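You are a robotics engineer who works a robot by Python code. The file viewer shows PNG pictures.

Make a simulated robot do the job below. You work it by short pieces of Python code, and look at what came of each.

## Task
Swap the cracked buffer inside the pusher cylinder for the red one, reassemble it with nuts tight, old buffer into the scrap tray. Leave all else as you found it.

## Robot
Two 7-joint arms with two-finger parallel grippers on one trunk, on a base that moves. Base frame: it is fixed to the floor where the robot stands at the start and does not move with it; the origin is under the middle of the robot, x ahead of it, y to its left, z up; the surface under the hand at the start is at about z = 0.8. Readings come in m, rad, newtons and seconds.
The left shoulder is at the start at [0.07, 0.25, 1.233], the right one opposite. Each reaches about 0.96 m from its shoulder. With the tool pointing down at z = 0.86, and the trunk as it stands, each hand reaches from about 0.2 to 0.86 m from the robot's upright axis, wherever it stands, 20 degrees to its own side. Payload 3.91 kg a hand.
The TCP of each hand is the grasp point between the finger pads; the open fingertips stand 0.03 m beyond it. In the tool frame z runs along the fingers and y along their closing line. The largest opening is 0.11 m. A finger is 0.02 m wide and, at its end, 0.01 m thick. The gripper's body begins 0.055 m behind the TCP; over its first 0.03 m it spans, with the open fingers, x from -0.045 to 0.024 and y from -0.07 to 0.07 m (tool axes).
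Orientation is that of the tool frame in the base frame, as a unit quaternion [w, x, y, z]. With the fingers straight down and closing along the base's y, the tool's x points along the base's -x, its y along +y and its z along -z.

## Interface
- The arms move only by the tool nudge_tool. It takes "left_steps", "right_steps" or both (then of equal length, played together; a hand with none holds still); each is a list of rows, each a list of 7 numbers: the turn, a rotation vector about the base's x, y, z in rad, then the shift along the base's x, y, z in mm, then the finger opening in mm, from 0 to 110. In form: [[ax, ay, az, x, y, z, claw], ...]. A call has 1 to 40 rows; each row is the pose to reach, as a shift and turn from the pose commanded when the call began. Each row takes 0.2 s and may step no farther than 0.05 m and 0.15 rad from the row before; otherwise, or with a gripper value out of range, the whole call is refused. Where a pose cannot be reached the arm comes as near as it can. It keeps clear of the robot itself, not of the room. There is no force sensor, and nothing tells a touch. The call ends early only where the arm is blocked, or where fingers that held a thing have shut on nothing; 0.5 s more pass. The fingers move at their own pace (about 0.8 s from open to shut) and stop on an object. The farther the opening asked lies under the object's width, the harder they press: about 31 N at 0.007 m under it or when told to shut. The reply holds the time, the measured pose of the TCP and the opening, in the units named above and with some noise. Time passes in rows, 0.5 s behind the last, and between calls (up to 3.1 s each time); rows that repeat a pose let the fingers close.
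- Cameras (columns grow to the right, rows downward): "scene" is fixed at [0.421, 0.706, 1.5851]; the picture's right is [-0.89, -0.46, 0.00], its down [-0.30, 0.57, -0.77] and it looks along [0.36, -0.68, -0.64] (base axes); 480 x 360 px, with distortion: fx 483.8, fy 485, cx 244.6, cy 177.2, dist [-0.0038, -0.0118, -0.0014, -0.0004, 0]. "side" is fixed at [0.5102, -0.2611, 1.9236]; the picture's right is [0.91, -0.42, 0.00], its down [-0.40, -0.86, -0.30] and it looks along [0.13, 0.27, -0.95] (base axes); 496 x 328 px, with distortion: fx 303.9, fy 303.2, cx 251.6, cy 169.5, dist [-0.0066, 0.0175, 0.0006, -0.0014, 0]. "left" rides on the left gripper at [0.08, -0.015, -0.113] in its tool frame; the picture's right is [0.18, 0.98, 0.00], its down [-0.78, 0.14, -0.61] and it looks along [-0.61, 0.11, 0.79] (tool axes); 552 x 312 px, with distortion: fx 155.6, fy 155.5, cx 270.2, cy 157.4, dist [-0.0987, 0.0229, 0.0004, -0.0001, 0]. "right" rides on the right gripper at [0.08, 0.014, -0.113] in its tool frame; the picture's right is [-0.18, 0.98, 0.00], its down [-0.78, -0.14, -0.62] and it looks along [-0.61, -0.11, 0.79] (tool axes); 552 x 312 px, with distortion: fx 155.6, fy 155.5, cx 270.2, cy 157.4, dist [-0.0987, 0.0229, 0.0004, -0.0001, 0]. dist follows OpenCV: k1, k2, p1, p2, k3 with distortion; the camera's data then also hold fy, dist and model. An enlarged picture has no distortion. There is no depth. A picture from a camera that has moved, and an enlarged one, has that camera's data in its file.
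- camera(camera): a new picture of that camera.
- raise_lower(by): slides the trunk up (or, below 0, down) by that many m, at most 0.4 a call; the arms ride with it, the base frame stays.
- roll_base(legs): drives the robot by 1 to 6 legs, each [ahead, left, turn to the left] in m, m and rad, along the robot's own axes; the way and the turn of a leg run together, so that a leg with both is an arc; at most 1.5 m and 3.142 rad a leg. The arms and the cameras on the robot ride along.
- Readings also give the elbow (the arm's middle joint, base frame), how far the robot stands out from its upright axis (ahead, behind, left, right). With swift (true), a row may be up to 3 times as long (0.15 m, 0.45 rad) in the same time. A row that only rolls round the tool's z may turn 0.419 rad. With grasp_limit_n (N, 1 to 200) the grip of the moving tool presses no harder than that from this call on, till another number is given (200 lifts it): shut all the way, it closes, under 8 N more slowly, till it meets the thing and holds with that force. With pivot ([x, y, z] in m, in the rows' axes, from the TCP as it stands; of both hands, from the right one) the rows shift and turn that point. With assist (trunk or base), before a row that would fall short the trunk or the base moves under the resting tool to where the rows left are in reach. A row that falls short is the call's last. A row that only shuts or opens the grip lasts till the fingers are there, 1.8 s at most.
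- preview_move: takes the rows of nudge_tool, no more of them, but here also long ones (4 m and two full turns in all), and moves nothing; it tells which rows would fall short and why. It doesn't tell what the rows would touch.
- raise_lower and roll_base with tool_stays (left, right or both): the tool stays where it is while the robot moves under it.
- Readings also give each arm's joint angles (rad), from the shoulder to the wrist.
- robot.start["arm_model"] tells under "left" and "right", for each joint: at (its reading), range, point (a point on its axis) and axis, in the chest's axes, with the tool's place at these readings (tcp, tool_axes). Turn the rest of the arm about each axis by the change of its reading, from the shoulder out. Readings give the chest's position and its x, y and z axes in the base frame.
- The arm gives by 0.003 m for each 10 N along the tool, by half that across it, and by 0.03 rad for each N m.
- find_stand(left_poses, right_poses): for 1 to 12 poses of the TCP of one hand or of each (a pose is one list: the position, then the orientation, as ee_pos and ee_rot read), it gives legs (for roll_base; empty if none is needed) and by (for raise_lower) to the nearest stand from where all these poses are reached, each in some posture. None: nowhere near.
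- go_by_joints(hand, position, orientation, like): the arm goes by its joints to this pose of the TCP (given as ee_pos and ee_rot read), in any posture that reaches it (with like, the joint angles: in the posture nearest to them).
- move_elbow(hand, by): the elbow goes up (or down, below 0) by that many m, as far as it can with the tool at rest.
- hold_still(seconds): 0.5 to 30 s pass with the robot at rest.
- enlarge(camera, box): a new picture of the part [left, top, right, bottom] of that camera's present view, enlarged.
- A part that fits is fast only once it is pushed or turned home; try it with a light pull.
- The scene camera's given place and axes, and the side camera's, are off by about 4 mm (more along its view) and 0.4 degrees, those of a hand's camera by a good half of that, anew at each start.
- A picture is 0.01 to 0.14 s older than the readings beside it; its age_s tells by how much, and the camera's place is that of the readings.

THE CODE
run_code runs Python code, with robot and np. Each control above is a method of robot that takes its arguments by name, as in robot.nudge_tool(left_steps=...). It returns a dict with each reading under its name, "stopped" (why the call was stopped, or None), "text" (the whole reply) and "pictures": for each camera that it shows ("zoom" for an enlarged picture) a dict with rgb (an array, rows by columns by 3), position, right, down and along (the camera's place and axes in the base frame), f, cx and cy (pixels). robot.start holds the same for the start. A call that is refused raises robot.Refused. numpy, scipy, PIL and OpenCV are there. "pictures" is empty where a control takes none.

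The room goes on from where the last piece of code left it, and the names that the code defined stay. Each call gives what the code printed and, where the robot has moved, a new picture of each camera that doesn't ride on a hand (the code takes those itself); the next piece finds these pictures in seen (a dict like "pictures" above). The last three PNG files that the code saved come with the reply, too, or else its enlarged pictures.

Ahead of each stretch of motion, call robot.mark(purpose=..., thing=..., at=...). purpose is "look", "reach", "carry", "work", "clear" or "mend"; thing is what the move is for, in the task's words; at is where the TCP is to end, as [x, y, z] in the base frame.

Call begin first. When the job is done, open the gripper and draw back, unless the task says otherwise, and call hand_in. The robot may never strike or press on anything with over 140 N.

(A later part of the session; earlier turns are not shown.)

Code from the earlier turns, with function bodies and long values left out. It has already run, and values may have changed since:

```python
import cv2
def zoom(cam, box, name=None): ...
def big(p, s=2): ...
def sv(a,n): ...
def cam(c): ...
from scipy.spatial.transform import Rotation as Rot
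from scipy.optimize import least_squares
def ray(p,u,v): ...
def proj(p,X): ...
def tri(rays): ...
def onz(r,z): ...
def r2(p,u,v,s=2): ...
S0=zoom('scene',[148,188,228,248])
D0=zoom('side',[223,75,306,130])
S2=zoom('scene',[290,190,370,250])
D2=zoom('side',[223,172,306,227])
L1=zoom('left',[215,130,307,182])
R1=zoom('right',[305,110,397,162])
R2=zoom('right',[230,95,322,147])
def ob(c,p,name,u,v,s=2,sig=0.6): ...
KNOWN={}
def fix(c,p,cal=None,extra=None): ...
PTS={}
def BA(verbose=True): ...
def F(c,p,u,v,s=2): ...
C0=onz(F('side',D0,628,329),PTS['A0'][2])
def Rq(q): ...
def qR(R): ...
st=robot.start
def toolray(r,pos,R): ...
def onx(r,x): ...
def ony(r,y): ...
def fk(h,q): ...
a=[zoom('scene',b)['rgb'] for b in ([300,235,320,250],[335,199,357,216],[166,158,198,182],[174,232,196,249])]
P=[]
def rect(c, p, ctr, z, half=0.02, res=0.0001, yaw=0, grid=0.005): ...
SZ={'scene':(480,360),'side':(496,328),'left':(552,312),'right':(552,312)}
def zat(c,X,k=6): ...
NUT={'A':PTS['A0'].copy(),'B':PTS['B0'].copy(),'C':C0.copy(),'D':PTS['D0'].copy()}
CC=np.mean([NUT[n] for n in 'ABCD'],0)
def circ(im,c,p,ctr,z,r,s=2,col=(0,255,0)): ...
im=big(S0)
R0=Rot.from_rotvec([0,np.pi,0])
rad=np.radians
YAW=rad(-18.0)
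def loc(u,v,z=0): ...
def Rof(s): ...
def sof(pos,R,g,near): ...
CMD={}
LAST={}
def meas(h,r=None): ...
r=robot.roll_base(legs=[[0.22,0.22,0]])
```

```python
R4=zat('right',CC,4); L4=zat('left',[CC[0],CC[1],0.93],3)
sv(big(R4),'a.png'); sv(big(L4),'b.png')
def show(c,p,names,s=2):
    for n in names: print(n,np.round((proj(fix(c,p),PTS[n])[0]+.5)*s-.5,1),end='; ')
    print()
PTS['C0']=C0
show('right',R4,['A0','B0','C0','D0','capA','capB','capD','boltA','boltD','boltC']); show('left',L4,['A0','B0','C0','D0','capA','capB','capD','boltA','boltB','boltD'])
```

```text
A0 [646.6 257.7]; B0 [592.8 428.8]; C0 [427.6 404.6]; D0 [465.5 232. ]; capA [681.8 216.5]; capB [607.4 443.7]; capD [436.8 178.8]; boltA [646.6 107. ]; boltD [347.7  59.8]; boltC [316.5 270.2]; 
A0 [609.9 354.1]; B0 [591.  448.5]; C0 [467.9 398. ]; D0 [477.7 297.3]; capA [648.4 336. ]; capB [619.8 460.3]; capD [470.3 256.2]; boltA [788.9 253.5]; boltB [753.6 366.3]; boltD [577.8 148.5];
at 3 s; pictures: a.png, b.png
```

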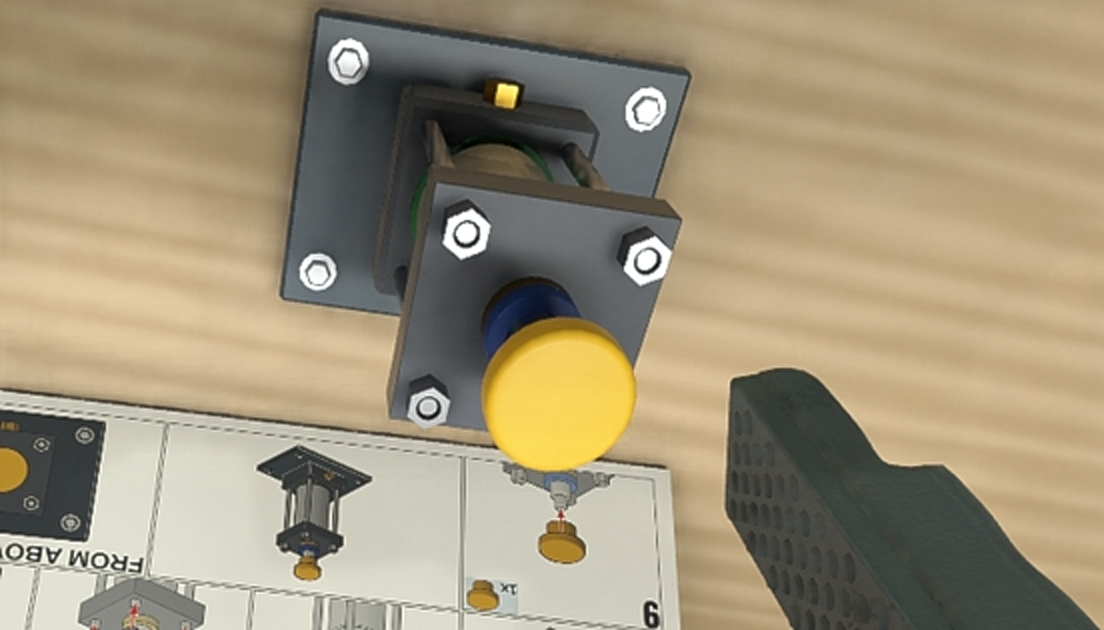

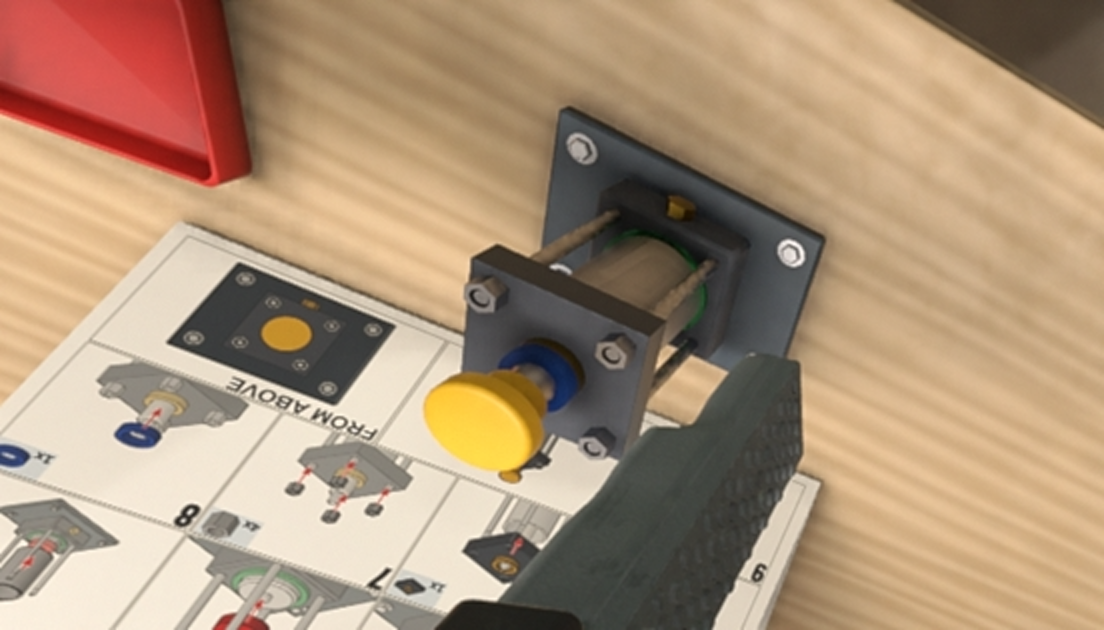

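```python
for n,uv in dict(A0=(647,260),C0=(428,407),D0=(466,234),capA=(682,219),capD=(437,181),boltA=(647,109),boltD=(348,62),boltC=(317,272)).items(): ob('right',R4,n,*uv)
for n,uv in dict(A0=(612,353),B0=(593,447),D0=(481,296),capA=(651,335),capD=(473,255),boltA=(790,254),boltD=(580,149)).items(): ob('left',L4,n,*uv)
ob('side',D0,'C0',628,329)
BA(False); CC=np.mean([PTS[n+'0'] for n in 'ABCD'],0); print(CC)
for h in ('left','right'):
    CMD[h]=meas(h); CMD[h][3:6]=[0.001,0,0]; CMD[h][6]=110
def S(p,yaw,g,tilt=0,az=0):
    return np.r_[p[0],p[1],p[2],rad(yaw),rad(tilt)*np.sin(rad(az)),-rad(tilt)*np.cos(rad(az)),g]
def mod(s,d=(0,0,0),yaw=0,g=None,z=None):
    s=s.copy(); s[:3]+=np.array(d)/1000; s[3]+=rad(yaw)
    if g is not None: s[6]=g
    if z is not None: s[2]=z
    return s
def plan(s0,wps,v=40,blend=0.03,acc=14,wmax=0.38):
    # wps: states, or (state, speed in mm/row on the way to it); corners are rounded
    W=[s0]; V=[]
    for w in wps:
        if isinstance(w,tuple): W.append(w[0]); V.append(w[1])
        else: W.append(w); V.append(v)
    def L(a,b): return max(np.linalg.norm(b[:3]-a[:3]),abs(b[3]-a[3])*0.02,np.linalg.norm(b[4:6]-a[4:6])*0.05,1e-6)
    P=[W[0]]; PV=[]; cur=W[0]
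    for i in range(1,len(W)):
        if i<len(W)-1 and blend>0:
            b=min(blend,0.5*L(W[i-1],W[i]),0.5*L(W[i],W[i+1]))
            a_=W[i]+(W[i-1]-W[i])*b/L(W[i-1],W[i]); c_=W[i]+(W[i+1]-W[i])*b/L(W[i],W[i+1])
            for t in np.linspace(0,1,121)[1:]: P.append(cur+(a_-cur)*t); PV.append(V[i-1])
            for t in np.linspace(0,1,61)[1:]: P.append((1-t)**2*a_+2*t*(1-t)*W[i]+t*t*c_); PV.append(V[i-1]*(1-t)+V[i]*t)
            cur=c_
        else:
            for t in np.linspace(0,1,201)[1:]: P.append(cur+(W[i]-cur)*t); PV.append(V[i-1])
            cur=W[i]
    P=np.array(P); D=np.diff(P,axis=0); PV=np.array(PV,float)
    tilted=np.linalg.norm(P[1:,4:6],axis=1)+np.linalg.norm(P[:-1,4:6],axis=1)>0.05
    dl=np.linalg.norm(D[:,:3],axis=1)*1000
    da=np.where(tilted,np.linalg.norm(D[:,3:6],axis=1)/0.13,np.abs(D[:,3])/wmax)*40
    ds=np.maximum(np.maximum(dl,da),1e-7)
    vm=np.minimum(45,PV*ds/np.maximum(dl,1e-9)); vm=np.minimum(vm,40*ds/np.maximum(da,1e-9))
    vv=np.r_[0,np.minimum(vm[:-1],vm[1:]),0]
    for i in range(1,len(vv)): vv[i]=min(vv[i],np.sqrt(vv[i-1]**2+2*acc*ds[i-1]))
    for i in range(len(vv)-2,-1,-1): vv[i]=min(vv[i],np.sqrt(vv[i+1]**2+2*acc*ds[i]))
    T=np.r_[0,np.cumsum(2*ds/np.maximum(vv[1:]+vv[:-1],1e-6))]
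    n=max(1,int(np.ceil(T[-1]-1e-6))); ts=np.linspace(0,T[-1],n+1)[1:]
    return [np.array([np.interp(t,T,P[:,k]) for k in range(7)]) for t in ts]
def rows(h,seq):
    s0=CMD[h]; Ri=Rof(s0).inv()
    return [[float(x) for x in np.r_[(Rof(s)*Ri).as_rotvec(),(s[:3]-s0[:3])*1000,np.clip(s[6],0,110)]] for s in seq]
LOG=[]
def report(h):
    r=LAST['r']; m=meas(h); e=m-CMD[h]
    print(f"t{r['t']} {h[0]} pos{m[:3]} yaw{np.degrees(m[3]):.1f} err mm{np.round(e[:3]*1000,1)} mrad{np.round(e[3:6]*1000,0)} g{m[6]:.1f} q7 {r[h+'_joint angles'][6]}", r['stopped'] or '')
def play(right=None,left=None,quiet=False,**kw):
    seqs={h:list(s) for h,s in (('right',right),('left',left)) if s is not None}
    n=max(len(s) for s in seqs.values())
    for h in seqs: seqs[h]+= [seqs[h][-1]]*(n-len(seqs[h]))
    for i in range(0,n,40):
        r=robot.nudge_tool(**{h+'_steps':rows(h,s[i:i+40]) for h,s in seqs.items()},**kw); LAST['r']=r
        for h,s in seqs.items(): CMD[h]=s[i:i+40][-1].copy(); LOG.append((h,CMD[h].copy(),meas(h)))
        if r['stopped']:
            print(r['text']); raise RuntimeError('stopped: '+str(r['stopped']))
    if not quiet:
        for h in seqs: report(h)
    return r
def go(*wps,h='right',kw={},**k): return play(**{h:plan(CMD[h],wps,**k)},**kw)
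def grip(g,h='right',**kw): return play(**{h:[mod(CMD[h],g=g)]},**kw)
def mark(purpose,thing,s): robot.mark(purpose=purpose,thing=thing,at=[float(x) for x in s[:3]])
sK=S([CC[0],CC[1],1.053],-108,62)
pr_=plan(CMD['right'],[mod(sK,z=1.14),mod(sK,z=1.085)])
pl_=plan(CMD['left'],[S([0.58,0.68,1.08],0,110)])
print(len(pr_),len(pl_),robot.preview_move(right_steps=rows('right',pr_))['text'],robot.preview_move(left_steps=rows('left',pl_))['text'])
mark('reach','knob of the pusher cylinder',sK)
r=play(right=pr_,left=pl_); print(r['text'])
R5=zat('right',[CC[0],CC[1],1.0],4); S5=zat('scene',[CC[0],CC[1],1.04],4)
sv(big(R5),'a.png'); sv(big(S5),'b.png')
show('right',R5,['A0','B0','C0','D0','capA','capB','capD','boltA','boltB'])
```

```text
[0.7928 0.224  0.9849]
9 10 every row is in reach every row is in reach
Traceback (most recent call last):
  File "code16", line 72, in <module>
    r=play(right=pr_,left=pl_); print(r['text'])
  File "code16", line 57, in play
    r=robot.nudge_tool(**{h+'_steps':rows(h,s[i:i+40]) for h,s in seqs.items()},**kw); LAST['r']=r
Refused: row 2 steps farther than a row can; nothing moved
at 3 s; pictures: scene, side
```

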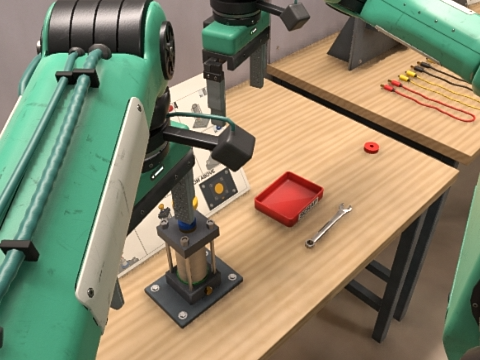

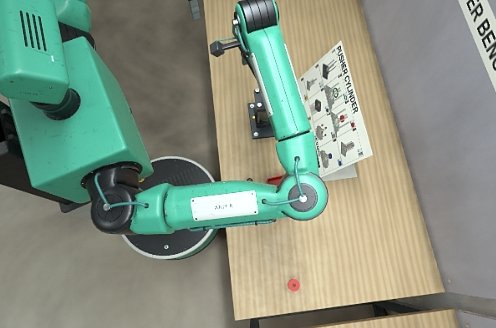

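```python
plan.__defaults__=(40,0.03,14,0.145)
pr_=plan(CMD['right'],[mod(sK,z=1.14),mod(sK,z=1.085)])
r=play(right=pr_,left=pl_); print(r['text'])
R5=zat('right',[CC[0],CC[1],1.0],4); S5=zat('scene',[CC[0],CC[1],1.04],4)
sv(big(R5),'a.png'); sv(big(S5),'b.png')
show('right',R5,['A0','B0','C0','D0','capA','capB','capD','boltA','boltB'])
```

```text
t7.7 r pos[0.7934 0.2252 1.0869] yaw-107.6 err mm[0.6 1.2 1.9] mrad[8. 0. 0.] g61.1 q7 0.051 
t7.7 l pos[0.5777 0.6784 1.0804] yaw0.2 err mm[-2.3 -1.6  0.4] mrad[ 4. -2.  2.] g109.9 q7 0.593 
t: 7.7
left_ee_pos: [0.5777, 0.6784, 1.0804]
left_ee_rot: [-0.001, -0.002, 1.0, -0.001]
left_gripper_width: 0.1099
left_joint angles: [1.99, 1.705, -1.827, 2.285, 1.634, -1.726, 0.593]
left_elbow: [0.2604, 0.8641, 1.2158]
right_ee_pos: [0.7934, 0.2252, 1.0869]
right_ee_rot: [0.0, 0.807, 0.591, 0.0]
right_gripper_width: 0.0611
right_joint angles: [1.745, 0.29, -1.679, 1.613, -1.407, 1.506, 0.051]
right_elbow: [0.6765, -0.1289, 1.2975]
left joints allow a turn about the tool's z of: [3.491, -2.269]
right joints allow a turn about the tool's z of: [2.967, -2.967]
trunk travel left (down, up): [-0.668, 0.272]
robot x, y, heading: [0.2183, 0.2132, 0.003]
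stands out: [0.633, 0.29, 0.724, 0.411]
chest position: [0.2249, 0.2159, 1.2321]
chest axes: [[1.0, 0.0043, -0.003], [-0.0043, 1.0, -0.0015], [0.0029, 0.0015, 1.0]]
A0 [356.6 166.3]; B0 [692.6 104.4]; C0 [717.7 415.1]; D0 [434.7 457.7]; capA [290.9  93.1]; capB [739.3   8.4]; capD [400.2 480.3]; boltA [ 350.1 -140.4]; boltB [ 675. -210.];
at 8 s; pictures: scene, side, a.png, b.png
```

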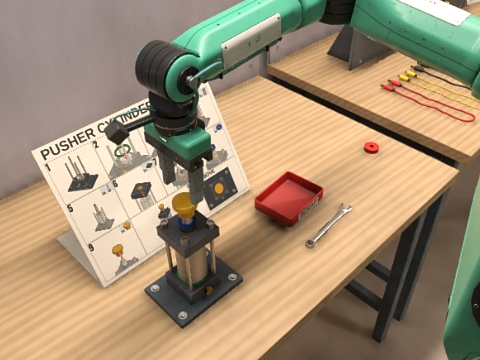

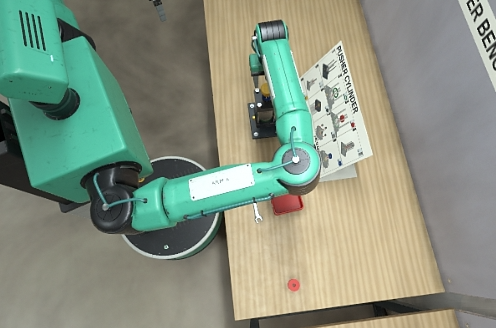

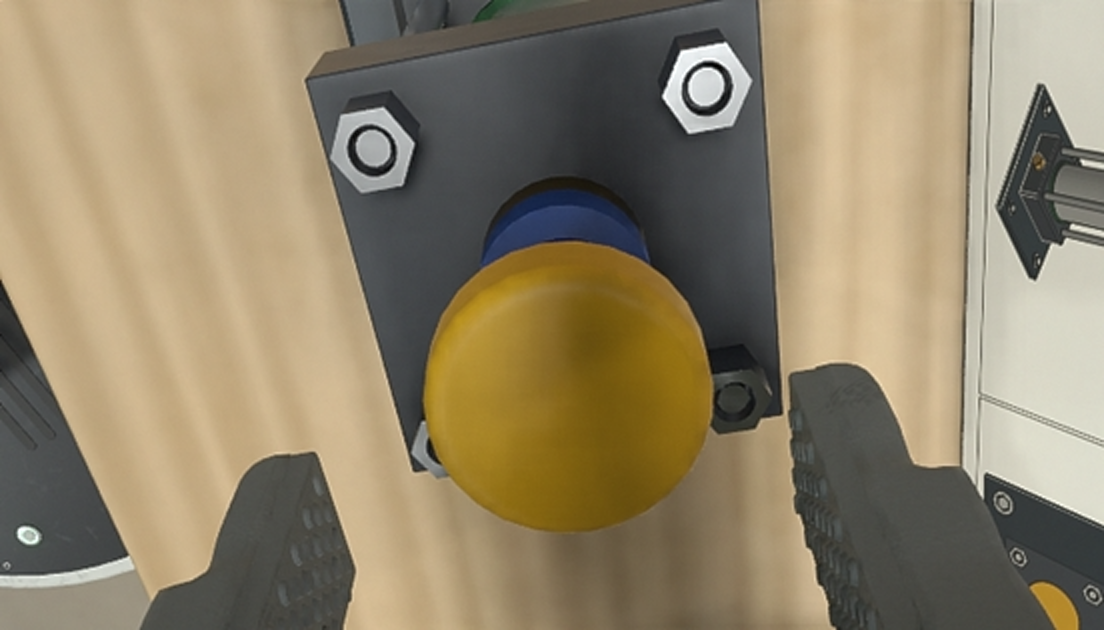

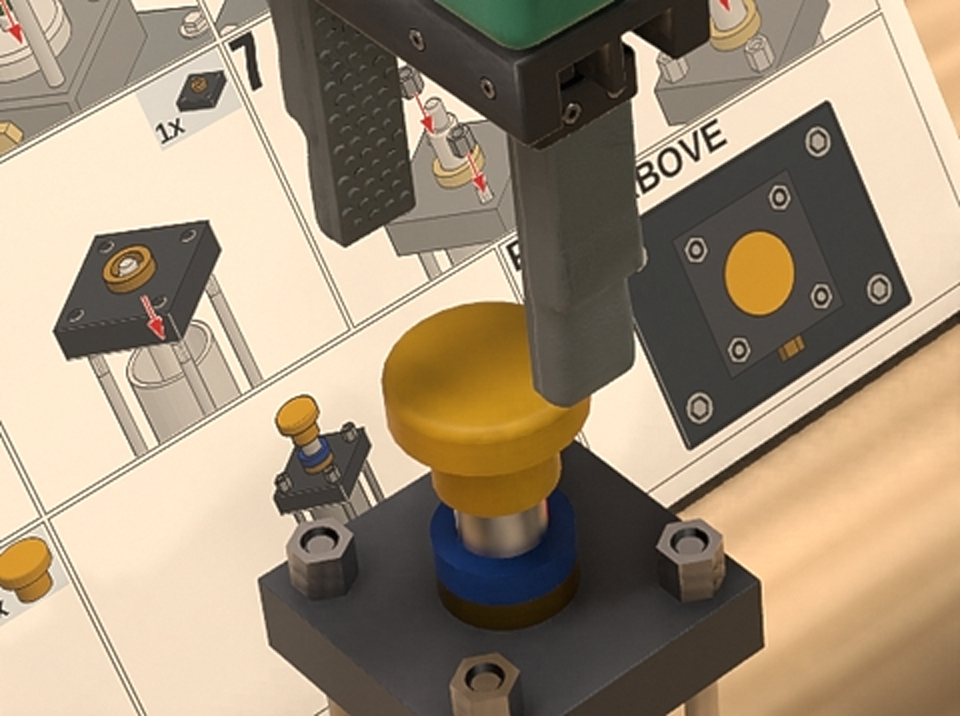

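```python
def mount(p,pos,q):
    R=Rq(q); M=np.c_[p['right'],p['down'],p['along']]
    return R.inv().apply(p['position']-np.array(pos))*1000, (R.inv().as_matrix()@M).T.ravel()
print(mount(R1,st['right_ee_pos'],st['right_ee_rot']))
print(mount(R4,[0.7182, 0.1612, 1.2416],[-0.001, -0.002, 1.0, -0.001]))
print(mount(R5,LAST['r']['right_ee_pos'],LAST['r']['right_ee_rot']))
print(mount(L1,st['left_ee_pos'],st['left_ee_rot']))
print(mount(L4,[0.6515, 0.4728, 1.2504],[-0.001, -0.002, 1.0, -0.001]))
print(mount(cam('left'),LAST['r']['left_ee_pos'],LAST['r']['left_ee_rot']))
print(LAST['r']['pictures'].keys())
for c,p in LAST['r']['pictures'].items(): print(c,p['position'])
print(R5['position'],R4['position'])
m=meas('right')
R5b=zat('right',m[:3]+[0,0,-0.025],5); S5b=zat('scene',m[:3]+[0,0,-0.02],6)
sv(big(R5b),'a.png'); sv(big(S5b),'b.png')
for c,p in (('right',R5b),('scene',S5b)):
    print((proj(fix(c,p),m[:3]+Rof(m).apply([[x,y,0.03] for x in(.01,-.01) for y in (.03055,-.03055)]))+.5)*2-.5)
```

```text
(array([  79.0943,   14.5345, -111.6711]), array([-0.1798,  0.9837, -0.0023, -0.774 , -0.1429, -0.6169, -0.6072, -0.1091,  0.7871]))
(array([  78.9631,   15.5903, -112.5733]), array([-0.1792,  0.9838, -0.0015, -0.775 , -0.142 , -0.6157, -0.6059, -0.1091,  0.788 ]))
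(array([  80.9247,   15.0794, -113.    ]), array([-0.1792,  0.9838, -0.0004, -0.7746, -0.1413, -0.6164, -0.6065, -0.1102,  0.7874]))
(array([  80.9   ,  -15.4491, -112.2391]), array([ 0.1807,  0.9836, -0.0026, -0.7752,  0.1407, -0.6159, -0.6053,  0.1134,  0.7878]))
(array([  80.5942,  -16.5062, -113.906 ]), array([ 0.1799,  0.9837, -0.0015, -0.7755,  0.1408, -0.6154, -0.6052,  0.112 ,  0.7882]))
(array([  80.1844,  -14.1076, -113.8116]), array([ 0.1804,  0.9836,  0.001 , -0.7744,  0.1426, -0.6163, -0.6064,  0.1105,  0.7875]))
dict_keys([])
[0.8322 0.2978 1.1999] [0.6394 0.1767 1.3543]
[[838.6396 165.2336]
 [255.9758 261.4185]
 [851.3281 332.825 ]
 [309.1042 415.8188]]
[[299.0543 344.6582]
 [577.1005 552.2174]
 [410.2205 279.749 ]
 [689.1817 481.7654]]
at 8 s; pictures: a.png, b.png
```

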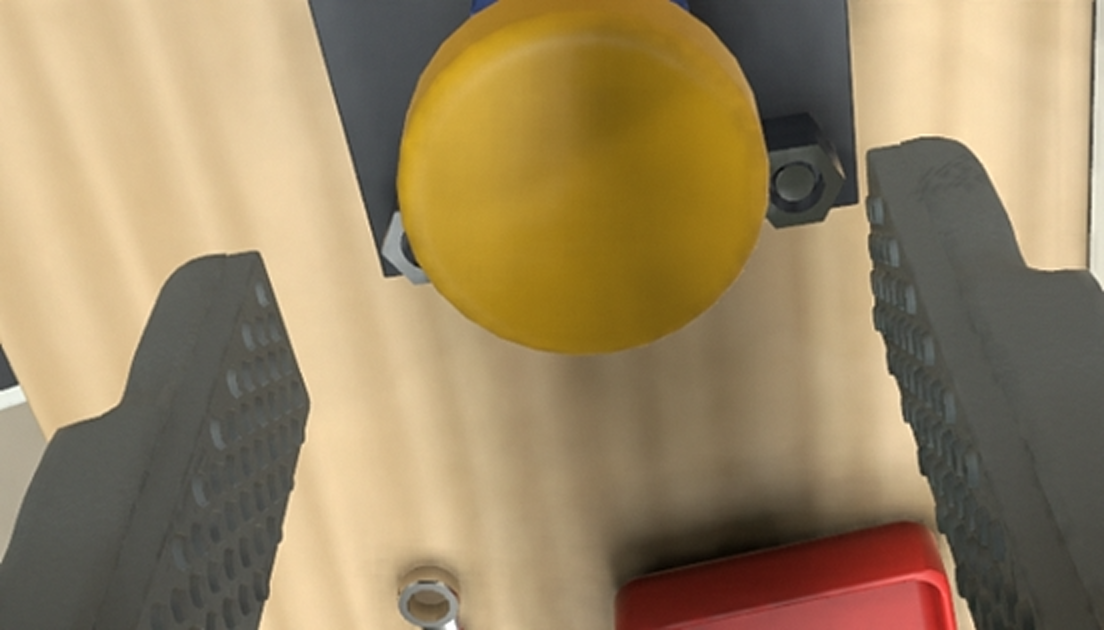

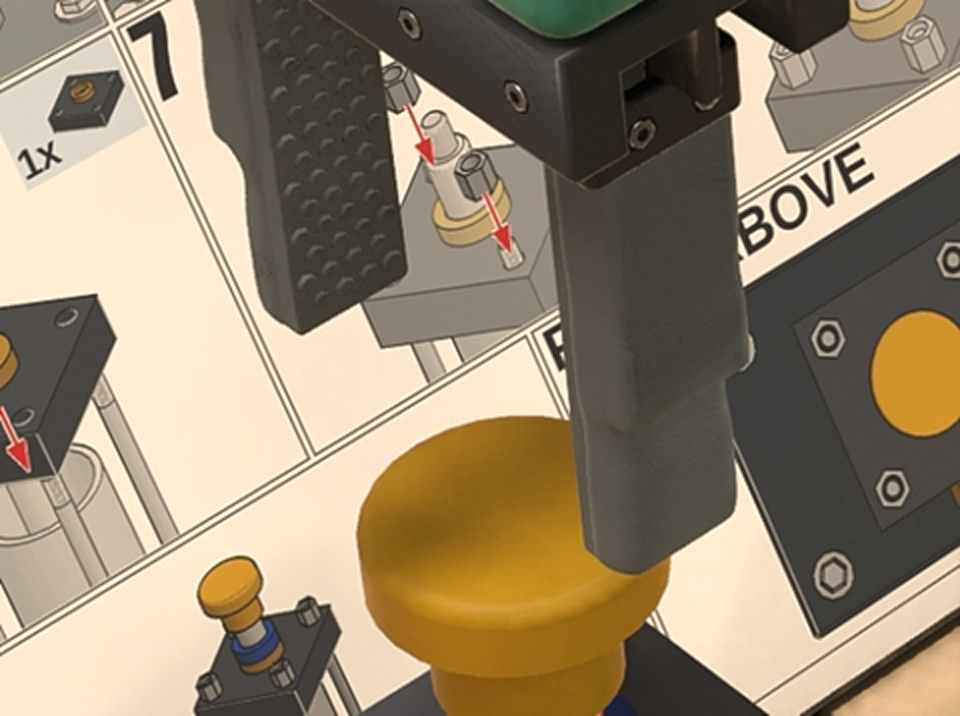

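```python
def mk_mount(sg):
    al=np.array([-0.6064,-0.1098*sg,0.7876]); al/=np.linalg.norm(al); ri=np.array([al[1],-al[0],0]); ri/=np.linalg.norm(ri)
    return np.array([0.080,0.0145*sg,-0.1129]), np.c_[ri,np.cross(al,ri),al]
MNT={'right':mk_mount(1),'left':mk_mount(-1)}
print(MNT['right'][1].T)
def toolpose(p,h='right'):
    M=np.c_[p['right'],p['down'],p['along']]; R=Rot.from_matrix(M@MNT[h][1].T)
    return p['position']-R.apply(MNT[h][0]), R
def report(h):
    r=LAST['r']; m=meas(h); e=m-CMD[h]
    p,R=toolpose(cam(h),h); m2=sof(p,R,m[6],CMD[h][3]); e2=m2-CMD[h]; LAST[h]=m2
    print(f"t{r['t']} {h[0]} pos{m2[:3]} yaw{np.degrees(m2[3]):.1f} err(read){np.round(e[:3]*1000,1)} err(cam){np.round(e2[:3]*1000,1)} mrad{np.round(e2[3:6]*1000,1)} g{m[6]:.1f} q7 {r[h+'_joint angles'][6]}", r['stopped'] or '')
report('right')
for n,uv in dict(A0=(372,150),B0=(707,87),C0=(737,399),capA=(305,80),capD=(414,472)).items(): ob('right',R5,n,*uv)
tp,tR=toolpose(R5)
hw=0.0312
for n,xy,uvr,uvs in [('f1',(.01,hw),(867,150),(301,335)),('f2',(.01,-hw),(258,251),(585,546)),('f3',(-.01,hw),(875,318),(408,273)),('f4',(-.01,-hw),(310,403),None)]:
    KNOWN[n]=(tp+tR.apply([xy[0],xy[1],0.0298]),0.0005)
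    ob('right',R5b,n,*uvr,sig=3 if n=='f3' else 1)
    if uvs: ob('scene',S5b,n,*uvs,sig=1)
BA(); CC=np.mean([PTS[n+'0'] for n in 'ABCD'],0); print(CC)
for n in KNOWN: print(n,tR.inv().apply(PTS[n]-tp)*1000)
```

```text
[[-0.1782  0.984   0.    ]
 [-0.775  -0.1403 -0.6162]
 [-0.6064 -0.1098  0.7876]]
t7.7 r pos[0.7942 0.2259 1.087 ] yaw-107.6 err(read)[0.6 1.2 1.9] err(cam)[1.3 1.9 2. ] mrad[ 6.5 -0.4 -0.2] g61.1 q7 0.051 
scene [-2.2663 -0.4982 -7.2054 -1.347  -4.6435  4.0861]
side [ 1.6901 -1.7272  0.5001 -7.0877 -0.3763  1.6773]
left [-1.1114  0.0521  2.6185 -0.2643 -1.1205 -0.287 ]
right [-0.5893  0.1451  2.0021  0.7208  1.4641 -0.0508]
A0 [0.7761 0.2604 0.9828]
B0 [0.8316 0.2425 0.9828]
C0 [0.8137 0.1873 0.9822]
D0 [0.7584 0.2052 0.9828]
boltA [0.7733 0.2978 0.8164]
boltB [0.8563 0.2711 0.8164]
boltC [0.8162 0.1494 0.817 ]
boltD [0.7339 0.1765 0.8163]
capA [0.7693 0.2739 0.9707]
capAlow [0.7693 0.2741 0.9498]
capB [0.8448 0.2494 0.9706]
capD [0.7446 0.1986 0.9708]
capDlow [0.7448 0.1987 0.9501]
f1 [0.827  0.2255 1.0572]
f2 [0.7674 0.2445 1.0574]
f3 [0.821  0.2071 1.0572]
f4 [0.7614 0.226  1.0571]
red [ 0.6121 -0.3874  0.8119]
ring [0.6308 0.0146 0.8096]
tip1 [ 0.6075 -0.1426  0.8053]
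tip2 [ 0.5931 -0.1435  0.8045]
bad [('left', 'tip1', array([-0.3, -3.7])), ('right', 'tip2', array([-0.6,  3.7]))]
[0.795  0.2238 0.9827]
f1 [ 9.6046 31.4    29.8069]
f2 [  9.6739 -31.1675  29.589 ]
f3 [-9.7821 31.2631 29.8411]
f4 [ -9.7664 -31.2534  29.9272]
at 8 s; pictures: none, as the robot has not moved
```

```python
CMD['right'][:4]+=[.0013,.0015,.001,.003]
sK=S([CC[0],CC[1],1.048],-108,56)
go(sK,v=15)
R6=zat('right',[CC[0],CC[1],1.0],4); sv(big(R6),'a.png')
show('right',R6,['A0','B0','capA','capB'])
grip(0)
R6b=zat('right',[CC[0],CC[1],1.0],4); sv(big(R6b),'b.png')
sv(big(zat('scene',[CC[0],CC[1],1.01],5)),'c.png')
```

```text
t9.1 r pos[0.7937 0.2233 1.0475] yaw-108.2 err(read)[-1.3 -0.7 -0.8] err(cam)[-1.3 -0.5 -0.5] mrad[-3.6 -2.4  4.9] g54.9 q7 0.063 
A0 [320.4 128. ]; B0 [723.1  50.4]; capA [241.9  41.5]; capB [780.7 -66.6]; 
t10.1 r pos[0.7937 0.2247 1.0483] yaw-108.2 err(read)[-3.3 -1.  -1. ] err(cam)[-1.2  0.9  0.3] mrad[-3.5 -3.7 -1. ] g42.0 q7 0.068
at 10 s; pictures: scene, side, a.png, b.png, c.png
```

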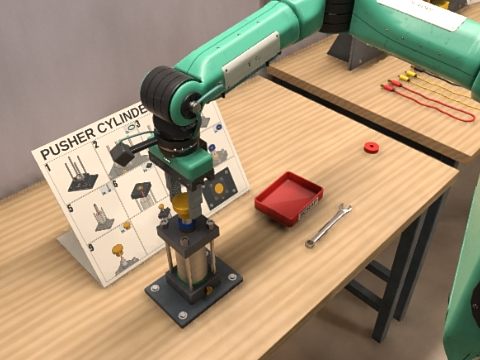

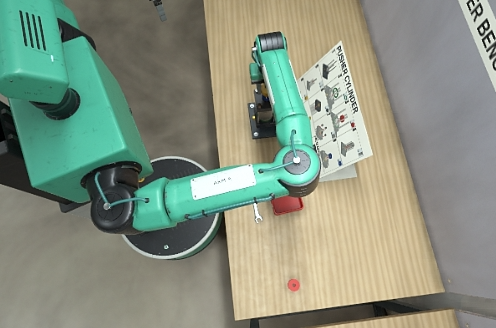

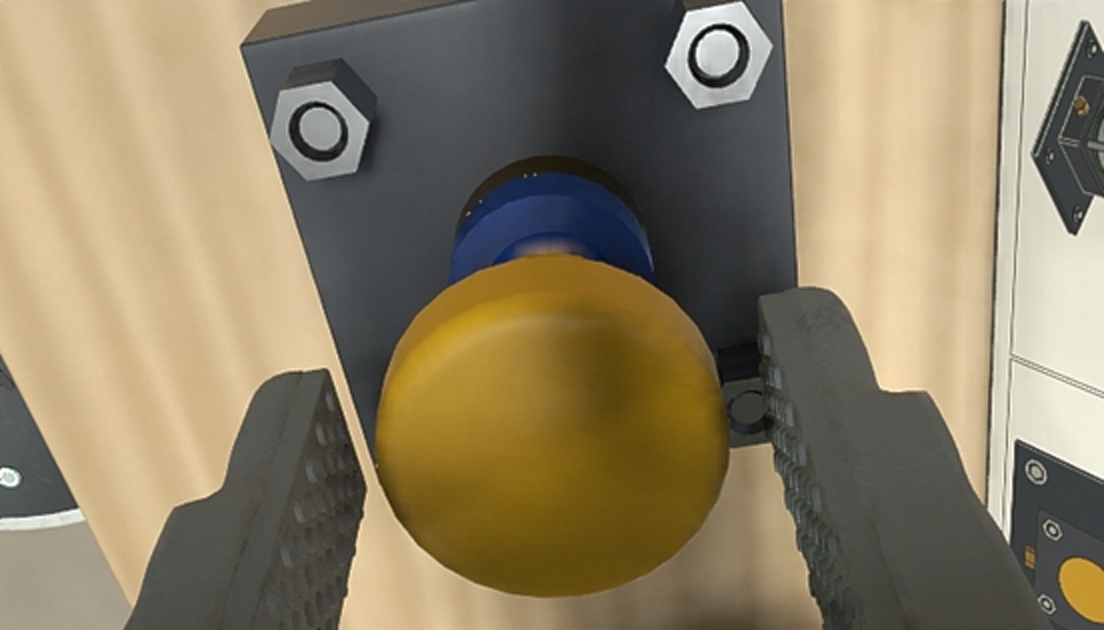

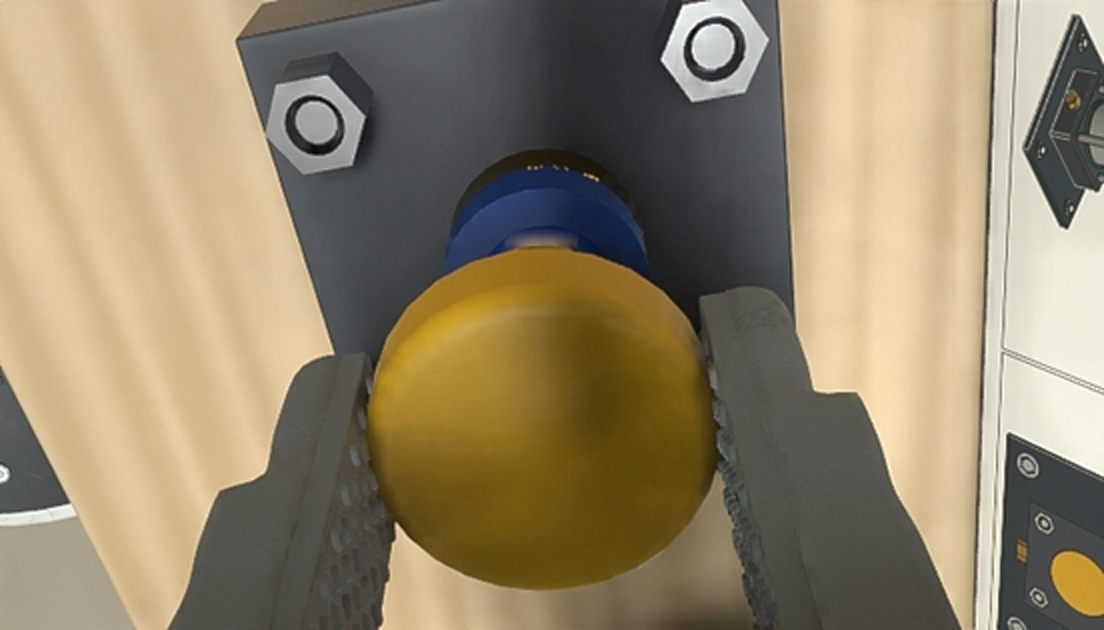

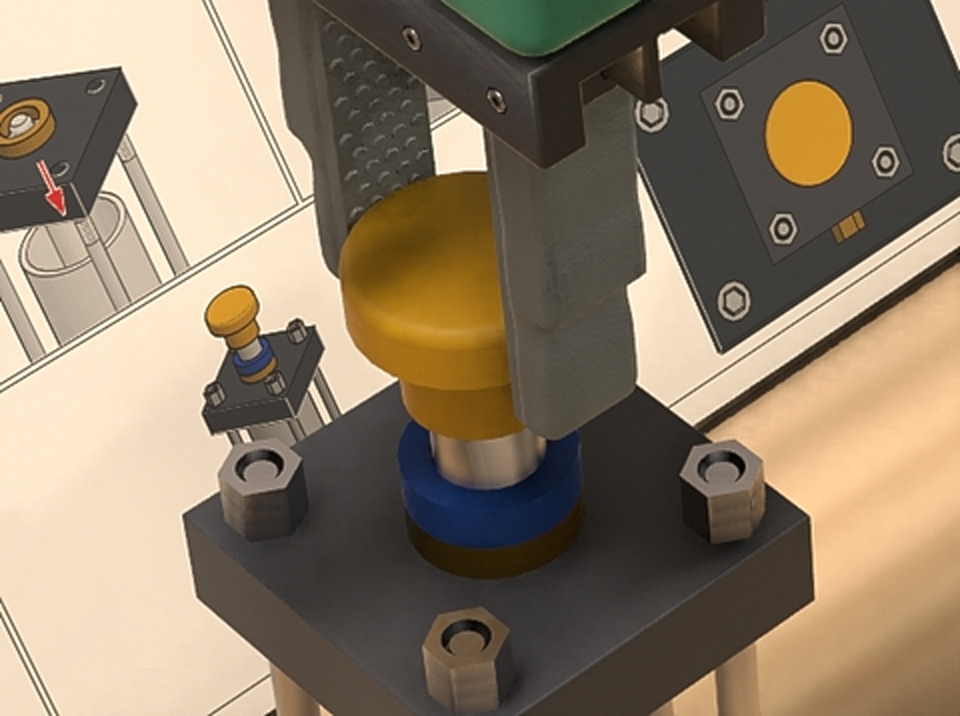

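```python
show('right',R6b,['A0','B0','capA'])
for n,uv in dict(A0=(319,131),B0=(718,55),capA=(241,46)).items(): ob('right',R6,n,*uv)
for n,uv in dict(A0=(315,125),B0=(714,48),capA=(237,41)).items(): ob('right',R6b,n,*uv)
HOME={'knob':LAST['right'].copy()}
mark('work','knob: pull it off the piston rod',mod(sK,(0,0,90)))
go(mod(sK,(0,0,45)),v=8)
sv(big(zat('scene',[CC[0],CC[1],1.03],4)),'a.png')
```

```text
A0 [315.6 127.7]; B0 [715.   50.5]; capA [237.1  41.9]; 
t12.1 r pos[0.794  0.2235 1.0925] yaw-108.1 err(read)[ 0.2 -0.5 -1.2] err(cam)[-0.9 -0.3 -0.5] mrad[-1.6  0.  -3. ] g55.8 q7 0.054
at 12 s; pictures: scene, side, a.png
```

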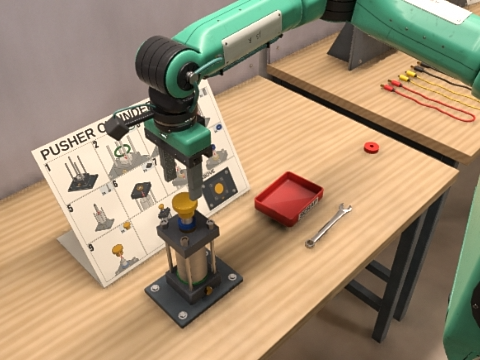

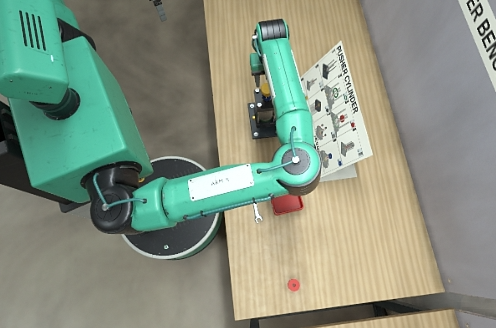

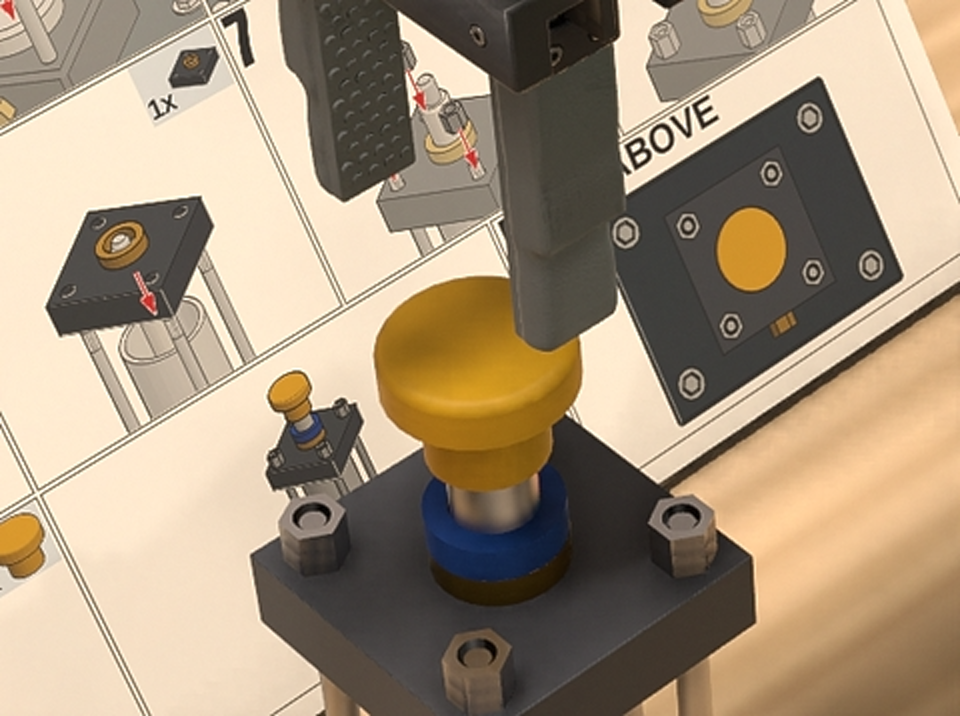

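```python
def mod(s,d=(0,0,0),yaw=0,g=np.nan,z=None):
    s=s.copy(); s[:3]+=np.array(d)/1000; s[3]+=rad(yaw); s[6]=g
    if z is not None: s[2]=z
    return s
_plan=plan
def plan(s0,wps,**k):
    g=s0[6]; out=[]
    for w in wps:
        s=(w[0] if isinstance(w,tuple) else w).copy()
        if np.isnan(s[6]): s[6]=g
        if s0[6]==0 and s[6]!=0 and not k.get('release'): raise ValueError('would let go')
        g=s[6]; out.append((s,w[1]) if isinstance(w,tuple) else s)
    k.pop('release',None)
    return _plan(s0,out,**k)
CMD['right'][:4]+=[-.0009,-.0003,-.0005,-.002]
BA(False); CC=np.mean([PTS[n+'0'] for n in 'ABCD'],0); print(CC)
sK=S([CC[0],CC[1],1.048],-108,np.nan)
mark('mend','knob: grip it again',sK)
go(sK,v=15)
grip(0)
HOME['knob']=LAST['right'].copy(); REF={'knob':zat('right',[CC[0],CC[1],1.0],4)}
mark('work','knob: pull it off the piston rod',mod(sK,(0,0,90)))
go(mod(sK,(0,0,45)),v=8)
sv(big(zat('scene',[CC[0],CC[1],1.03],4)),'a.png')
```

```text
[0.7949 0.2239 0.9827]
t13.6 r pos[0.794  0.2235 1.0463] yaw-108.2 err(read)[-1.3  0.9 -2.4] err(cam)[-0.9 -0.3 -1.7] mrad[-3.5 -1.7 -2.2] g55.8 q7 0.065 
t14.6 r pos[0.7946 0.2242 1.0455] yaw-107.9 err(read)[-1.5  1.  -2.3] err(cam)[-0.3  0.3 -2.5] mrad[ 2.2 -1.4  1. ] g42.1 q7 0.061 
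t16.3 r pos[0.7941 0.2255 1.0932] yaw-108.0 err(read)[-1.  -0.4 -1. ] err(cam)[-0.8  1.6  0.2] mrad[-0.1 -0.9  1. ] g42.1 q7 0.049
at 16 s; pictures: scene, side, a.png
```

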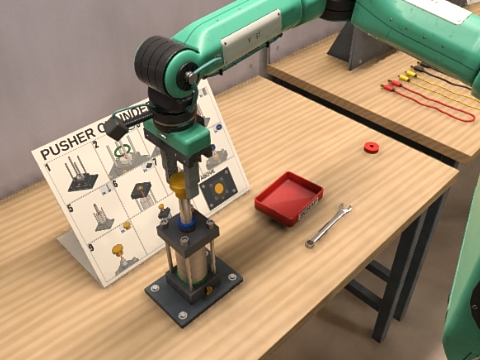

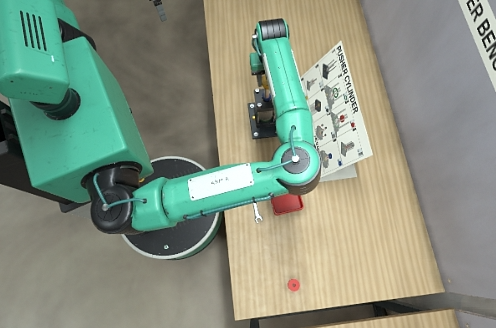

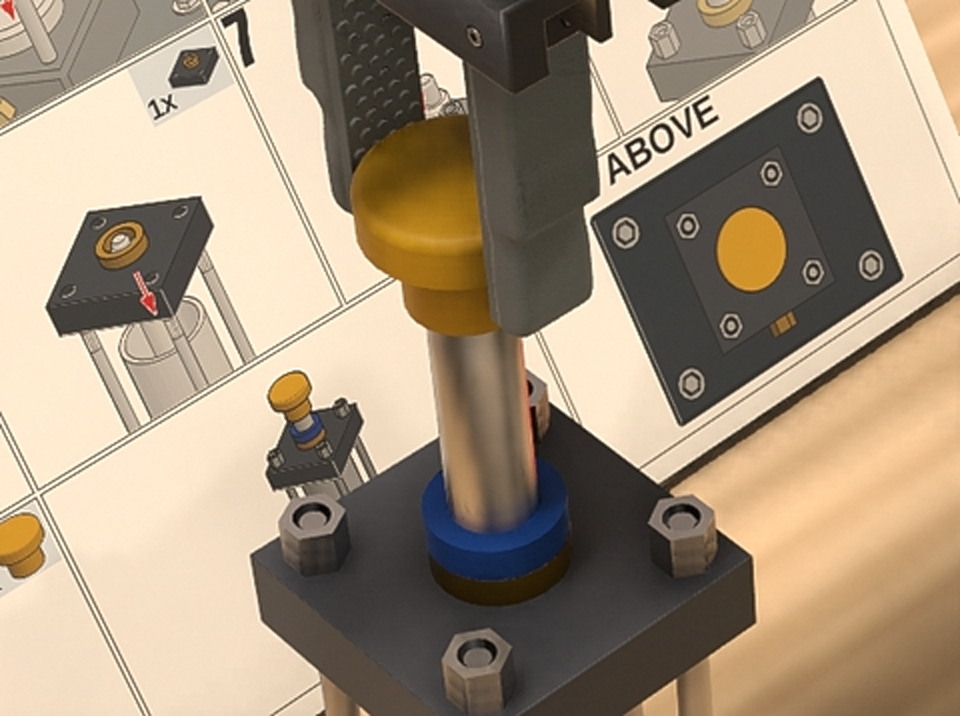

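```python
for dz in (56,64,72,80):
    go(mod(sK,(0,0,dz)),v=4)
    if LAST['right'][2]-CMD['right'][2]<-0.004: break
sv(big(zat('scene',[CC[0],CC[1],1.05],3.5)),'a.png')
```

```text
t17.4 r pos[0.7948 0.2236 1.1023] yaw-108.0 err(read)[-0.4 -0.7 -1.4] err(cam)[-0.1 -0.2 -1.7] mrad[0.8 1.4 4.9] g42.1 q7 0.042 
t18.5 r pos[0.7951 0.2233 1.1125] yaw-107.9 err(read)[ 0.1 -1.   0.6] err(cam)[ 0.2 -0.5  0.5] mrad[ 1.2  0.7 -1.3] g42.1 q7 0.042 
t19.5 r pos[0.795  0.2227 1.1197] yaw-107.9 err(read)[ 0.3 -0.8 -0.8] err(cam)[ 0.1 -1.2 -0.3] mrad[ 1.7  1.1 -0.5] g42.1 q7 0.038 
t20.4 r pos[0.7959 0.2235 1.1262] yaw-107.8 err(read)[-1.1 -0.2 -2.2] err(cam)[ 1.  -0.4 -1.8] mrad[ 2.9  0.7 -1.1] g42.1 q7 0.037
at 20 s; pictures: scene, side, a.png
```

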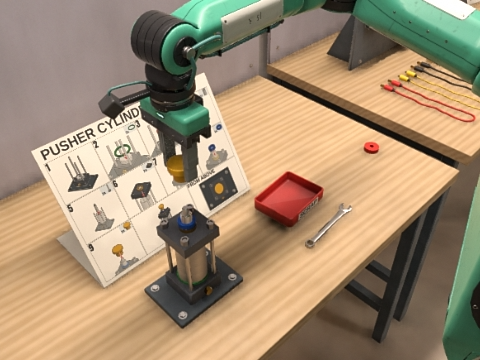

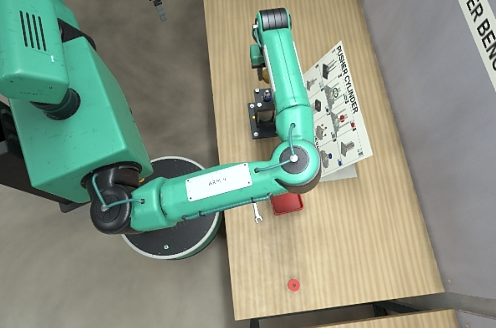

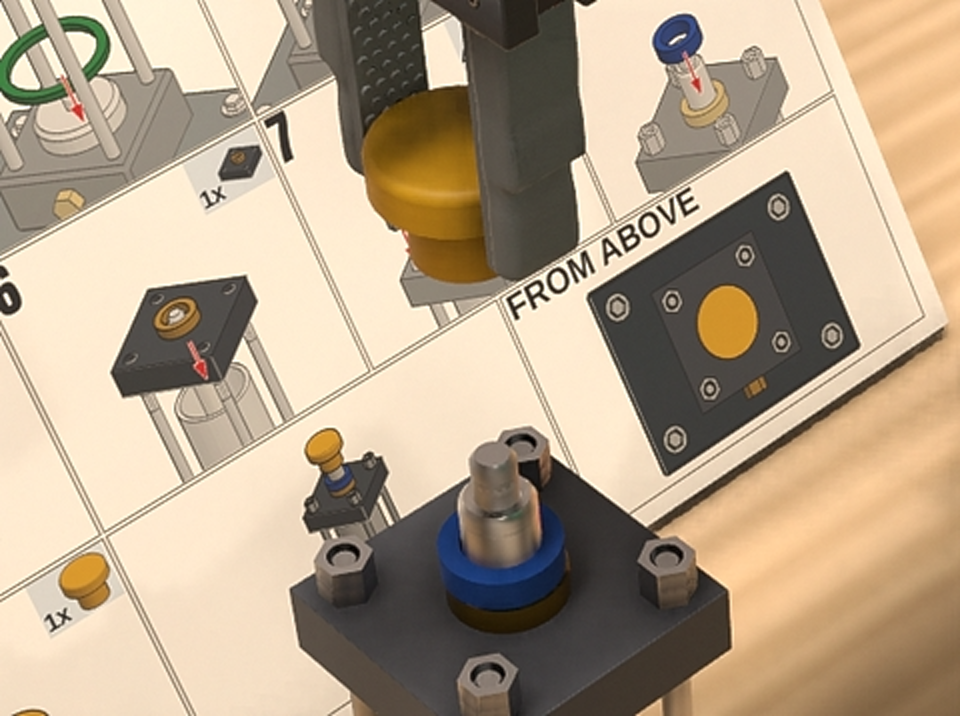

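```python
def withpose(p,s,h='right'):
    q=dict(p); R=Rof(s); q['position']=s[:3]+R.apply(MNT[h][0]); q['right'],q['down'],q['along']=(R.as_matrix()@MNT[h][1]).T
    return q
from scipy.ndimage import map_coordinates, gaussian_filter
def efit(c,p,model,x0,rng=(6,3,2),draw=None,sign=0):
    # model(x) -> (points Nx3, tangents Nx3); fits x to picture edges
    q=fix(c,p); im=[gaussian_filter(p['rgb'][...,k].astype(float),0.6) for k in range(3)]; x=np.array(x0,float)
    for R_ in rng:
        P,T=model(x); uv=proj(q,P); t=proj(q,P+T*1e-4)-uv; t/=np.linalg.norm(t,axis=1)[:,None]; n=np.c_[t[:,1],-t[:,0]]
        d=np.arange(-R_,R_+.01,0.125); G=uv[:,None]+d[None,:,None]*n[:,None]
        g=np.stack([np.gradient(map_coordinates(i,[G[...,1],G[...,0]],order=3,mode='nearest'),0.125,axis=1) for i in im])
        mag=np.linalg.norm(g,axis=0) if not sign else sign*g.sum(0)
        j=mag.argmax(1); w=(mag.max(1)>6)&(j>0)&(j<len(d)-1); E=G[np.arange(len(j)),j]
        s=least_squares(lambda x:(((proj(q,model(x)[0])-E)*n).sum(1))[w],x,loss='cauchy',f_scale=0.5,x_scale='jac'); x=s.x
    if draw is not None:
        for u,v in (proj(q,model(x)[0])+.5)*2-.5: cv2.circle(draw,(int(round(u)),int(round(v))),1,(0,255,0),-1)
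    return x, round(float(np.sum(np.abs(s.fun)<0.6))/len(P),2)
def m_circ(c,r,a0=0,a1=360,n=48):
    t=rad(np.linspace(a0,a1,n,endpoint=False)); return np.c_[c[0]+r*np.cos(t),c[1]+r*np.sin(t),np.full(n,c[2])], np.c_[-np.sin(t),np.cos(t),0*t]
def m_line(a,b,n=8,e=0.15):
    a=np.array(a);b=np.array(b); t=np.linspace(e,1-e,n)[:,None]; return a+(b-a)*t, np.tile((b-a)/np.linalg.norm(b-a),(n,1))
def cat(*ms): return np.vstack([m[0] for m in ms]),np.vstack([m[1] for m in ms])
def m_poly(c,r,a,k=6,n=8):
    V=[np.array([c[0]+r*np.cos(a+i*2*np.pi/k),c[1]+r*np.sin(a+i*2*np.pi/k),c[2]]) for i in range(k+1)]
    return cat(*[m_line(V[i],V[i+1],n) for i in range(k)])
def fitnut(c,p,X,a=YAW,draw=None,rng=(6,3,2)):
    best=None
    for dx,dy in [(0,0),(1,0),(-1,0),(0,1),(0,-1)]:
        x,qual=efit(c,p,lambda x:m_poly([x[0],x[1],X[2]],0.0075,x[2]),[X[0]+dx*1e-3,X[1]+dy*1e-3,a],rng=rng)
        if best is None or qual>best[1]: best=(x,qual)
        if qual>0.9: break
    return efit(c,p,lambda x:m_poly([x[0],x[1],X[2]],0.0075,x[2]),best[0],rng=(2,),draw=draw)
NUT={n:np.r_[PTS[n+'0'][:2],CC[2]] for n in 'ABCD'}
R7=zat('right',CC,5); S7=zat('scene',[CC[0],CC[1],0.995],6)
off=np.r_[-.0009,-.0003,-.0005,-.002,0,0,0]
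cases=[('R5',R5,LOG[0][1]+np.r_[.0013,.0015,.001,.003,0,0,0]+off),('R6',R6,LOG[2][1]+off),('R6b',R6b,LOG[3][1]+off),('ref',REF['knob'],sK),('R7',R7,CMD['right'])]
for nm,p,s in cases:
    for lab,q in (('cam',p),('cmd',withpose(p,s))):
        print(nm,lab,[(np.round((x[:2]-NUT[n][:2])*1000,2),round(np.degrees(x[2]),1),ql) for n in ('ABCD' if nm=='R7' else 'AB') for x,ql in [fitnut('right',q,NUT[n])]])
im=big(S7)
print([(np.round((x[:2]-NUT[n][:2])*1000,2),round(np.degrees(x[2]),1),ql) for n in 'ABCD' for x,ql in [fitnut('scene',S7,NUT[n],draw=im)]])
sv(im,'a.png'); sv(big(R7),'b.png')
```

```text
R5 cam [(array([ 0.35, -0.25]), np.float64(-18.0), 1.0), (array([ 0.24, -0.32]), np.float64(-17.9), 1.0)]
R5 cmd [(array([-0.04, -0.6 ]), np.float64(-18.3), 1.0), (array([-0.65, -0.84]), np.float64(-18.3), 1.0)]
R6 cam [(array([-0.5 , -0.36]), np.float64(-18.3), 0.96), (array([-0.62, -0.44]), np.float64(-18.0), 1.0)]
R6 cmd [(array([0.13, 0.01]), np.float64(-18.1), 0.96), (array([ 0.05, -0.06]), np.float64(-18.1), 1.0)]
R6b cam [(array([0.13, 0.3 ]), np.float64(-18.3), 0.96), (array([0.21, 0.04]), np.float64(-18.6), 0.81)]
R6b cmd [(array([ 0.51, -0.56]), np.float64(-18.1), 0.98), (array([ 0.43, -0.6 ]), np.float64(-18.2), 0.92)]
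ref cam [(array([ 0.42, -0.6 ]), np.float64(-18.0), 0.96), (array([-0.02, -0.47]), np.float64(-18.3), 0.98)]
ref cmd [(array([ 0.06, -1.24]), np.float64(-18.2), 0.9), (array([ 0.32, -1.52]), np.float64(-19.3), 0.85)]
R7 cam [(array([ 0.54, -0.56]), np.float64(-18.0), 1.0), (array([ 0.26, -0.51]), np.float64(-18.0), 1.0), (array([ 0.12, -0.37]), np.float64(-17.9), 0.88), (array([ 0.35, -0.38]), np.float64(-18.3), 0.79)]
R7 cmd [(array([-0.94, -0.43]), np.float64(-18.0), 1.0), (array([-0.9 , -0.64]), np.float64(-18.2), 1.0), (array([-1.36, -0.86]), np.float64(-18.1), 0.85), (array([-1.44, -0.57]), np.float64(-18.6), 0.81)]
[(array([ 0.41, -0.17]), np.float64(-18.2), 0.98), (array([ 0.26, -0.12]), np.float64(-18.1), 0.96), (array([0.03, 0.01]), np.float64(-17.2), 0.67), (array([ 0.28, -0.06]), np.float64(-17.7), 0.9)]
at 20 s; pictures: a.png, b.png
```

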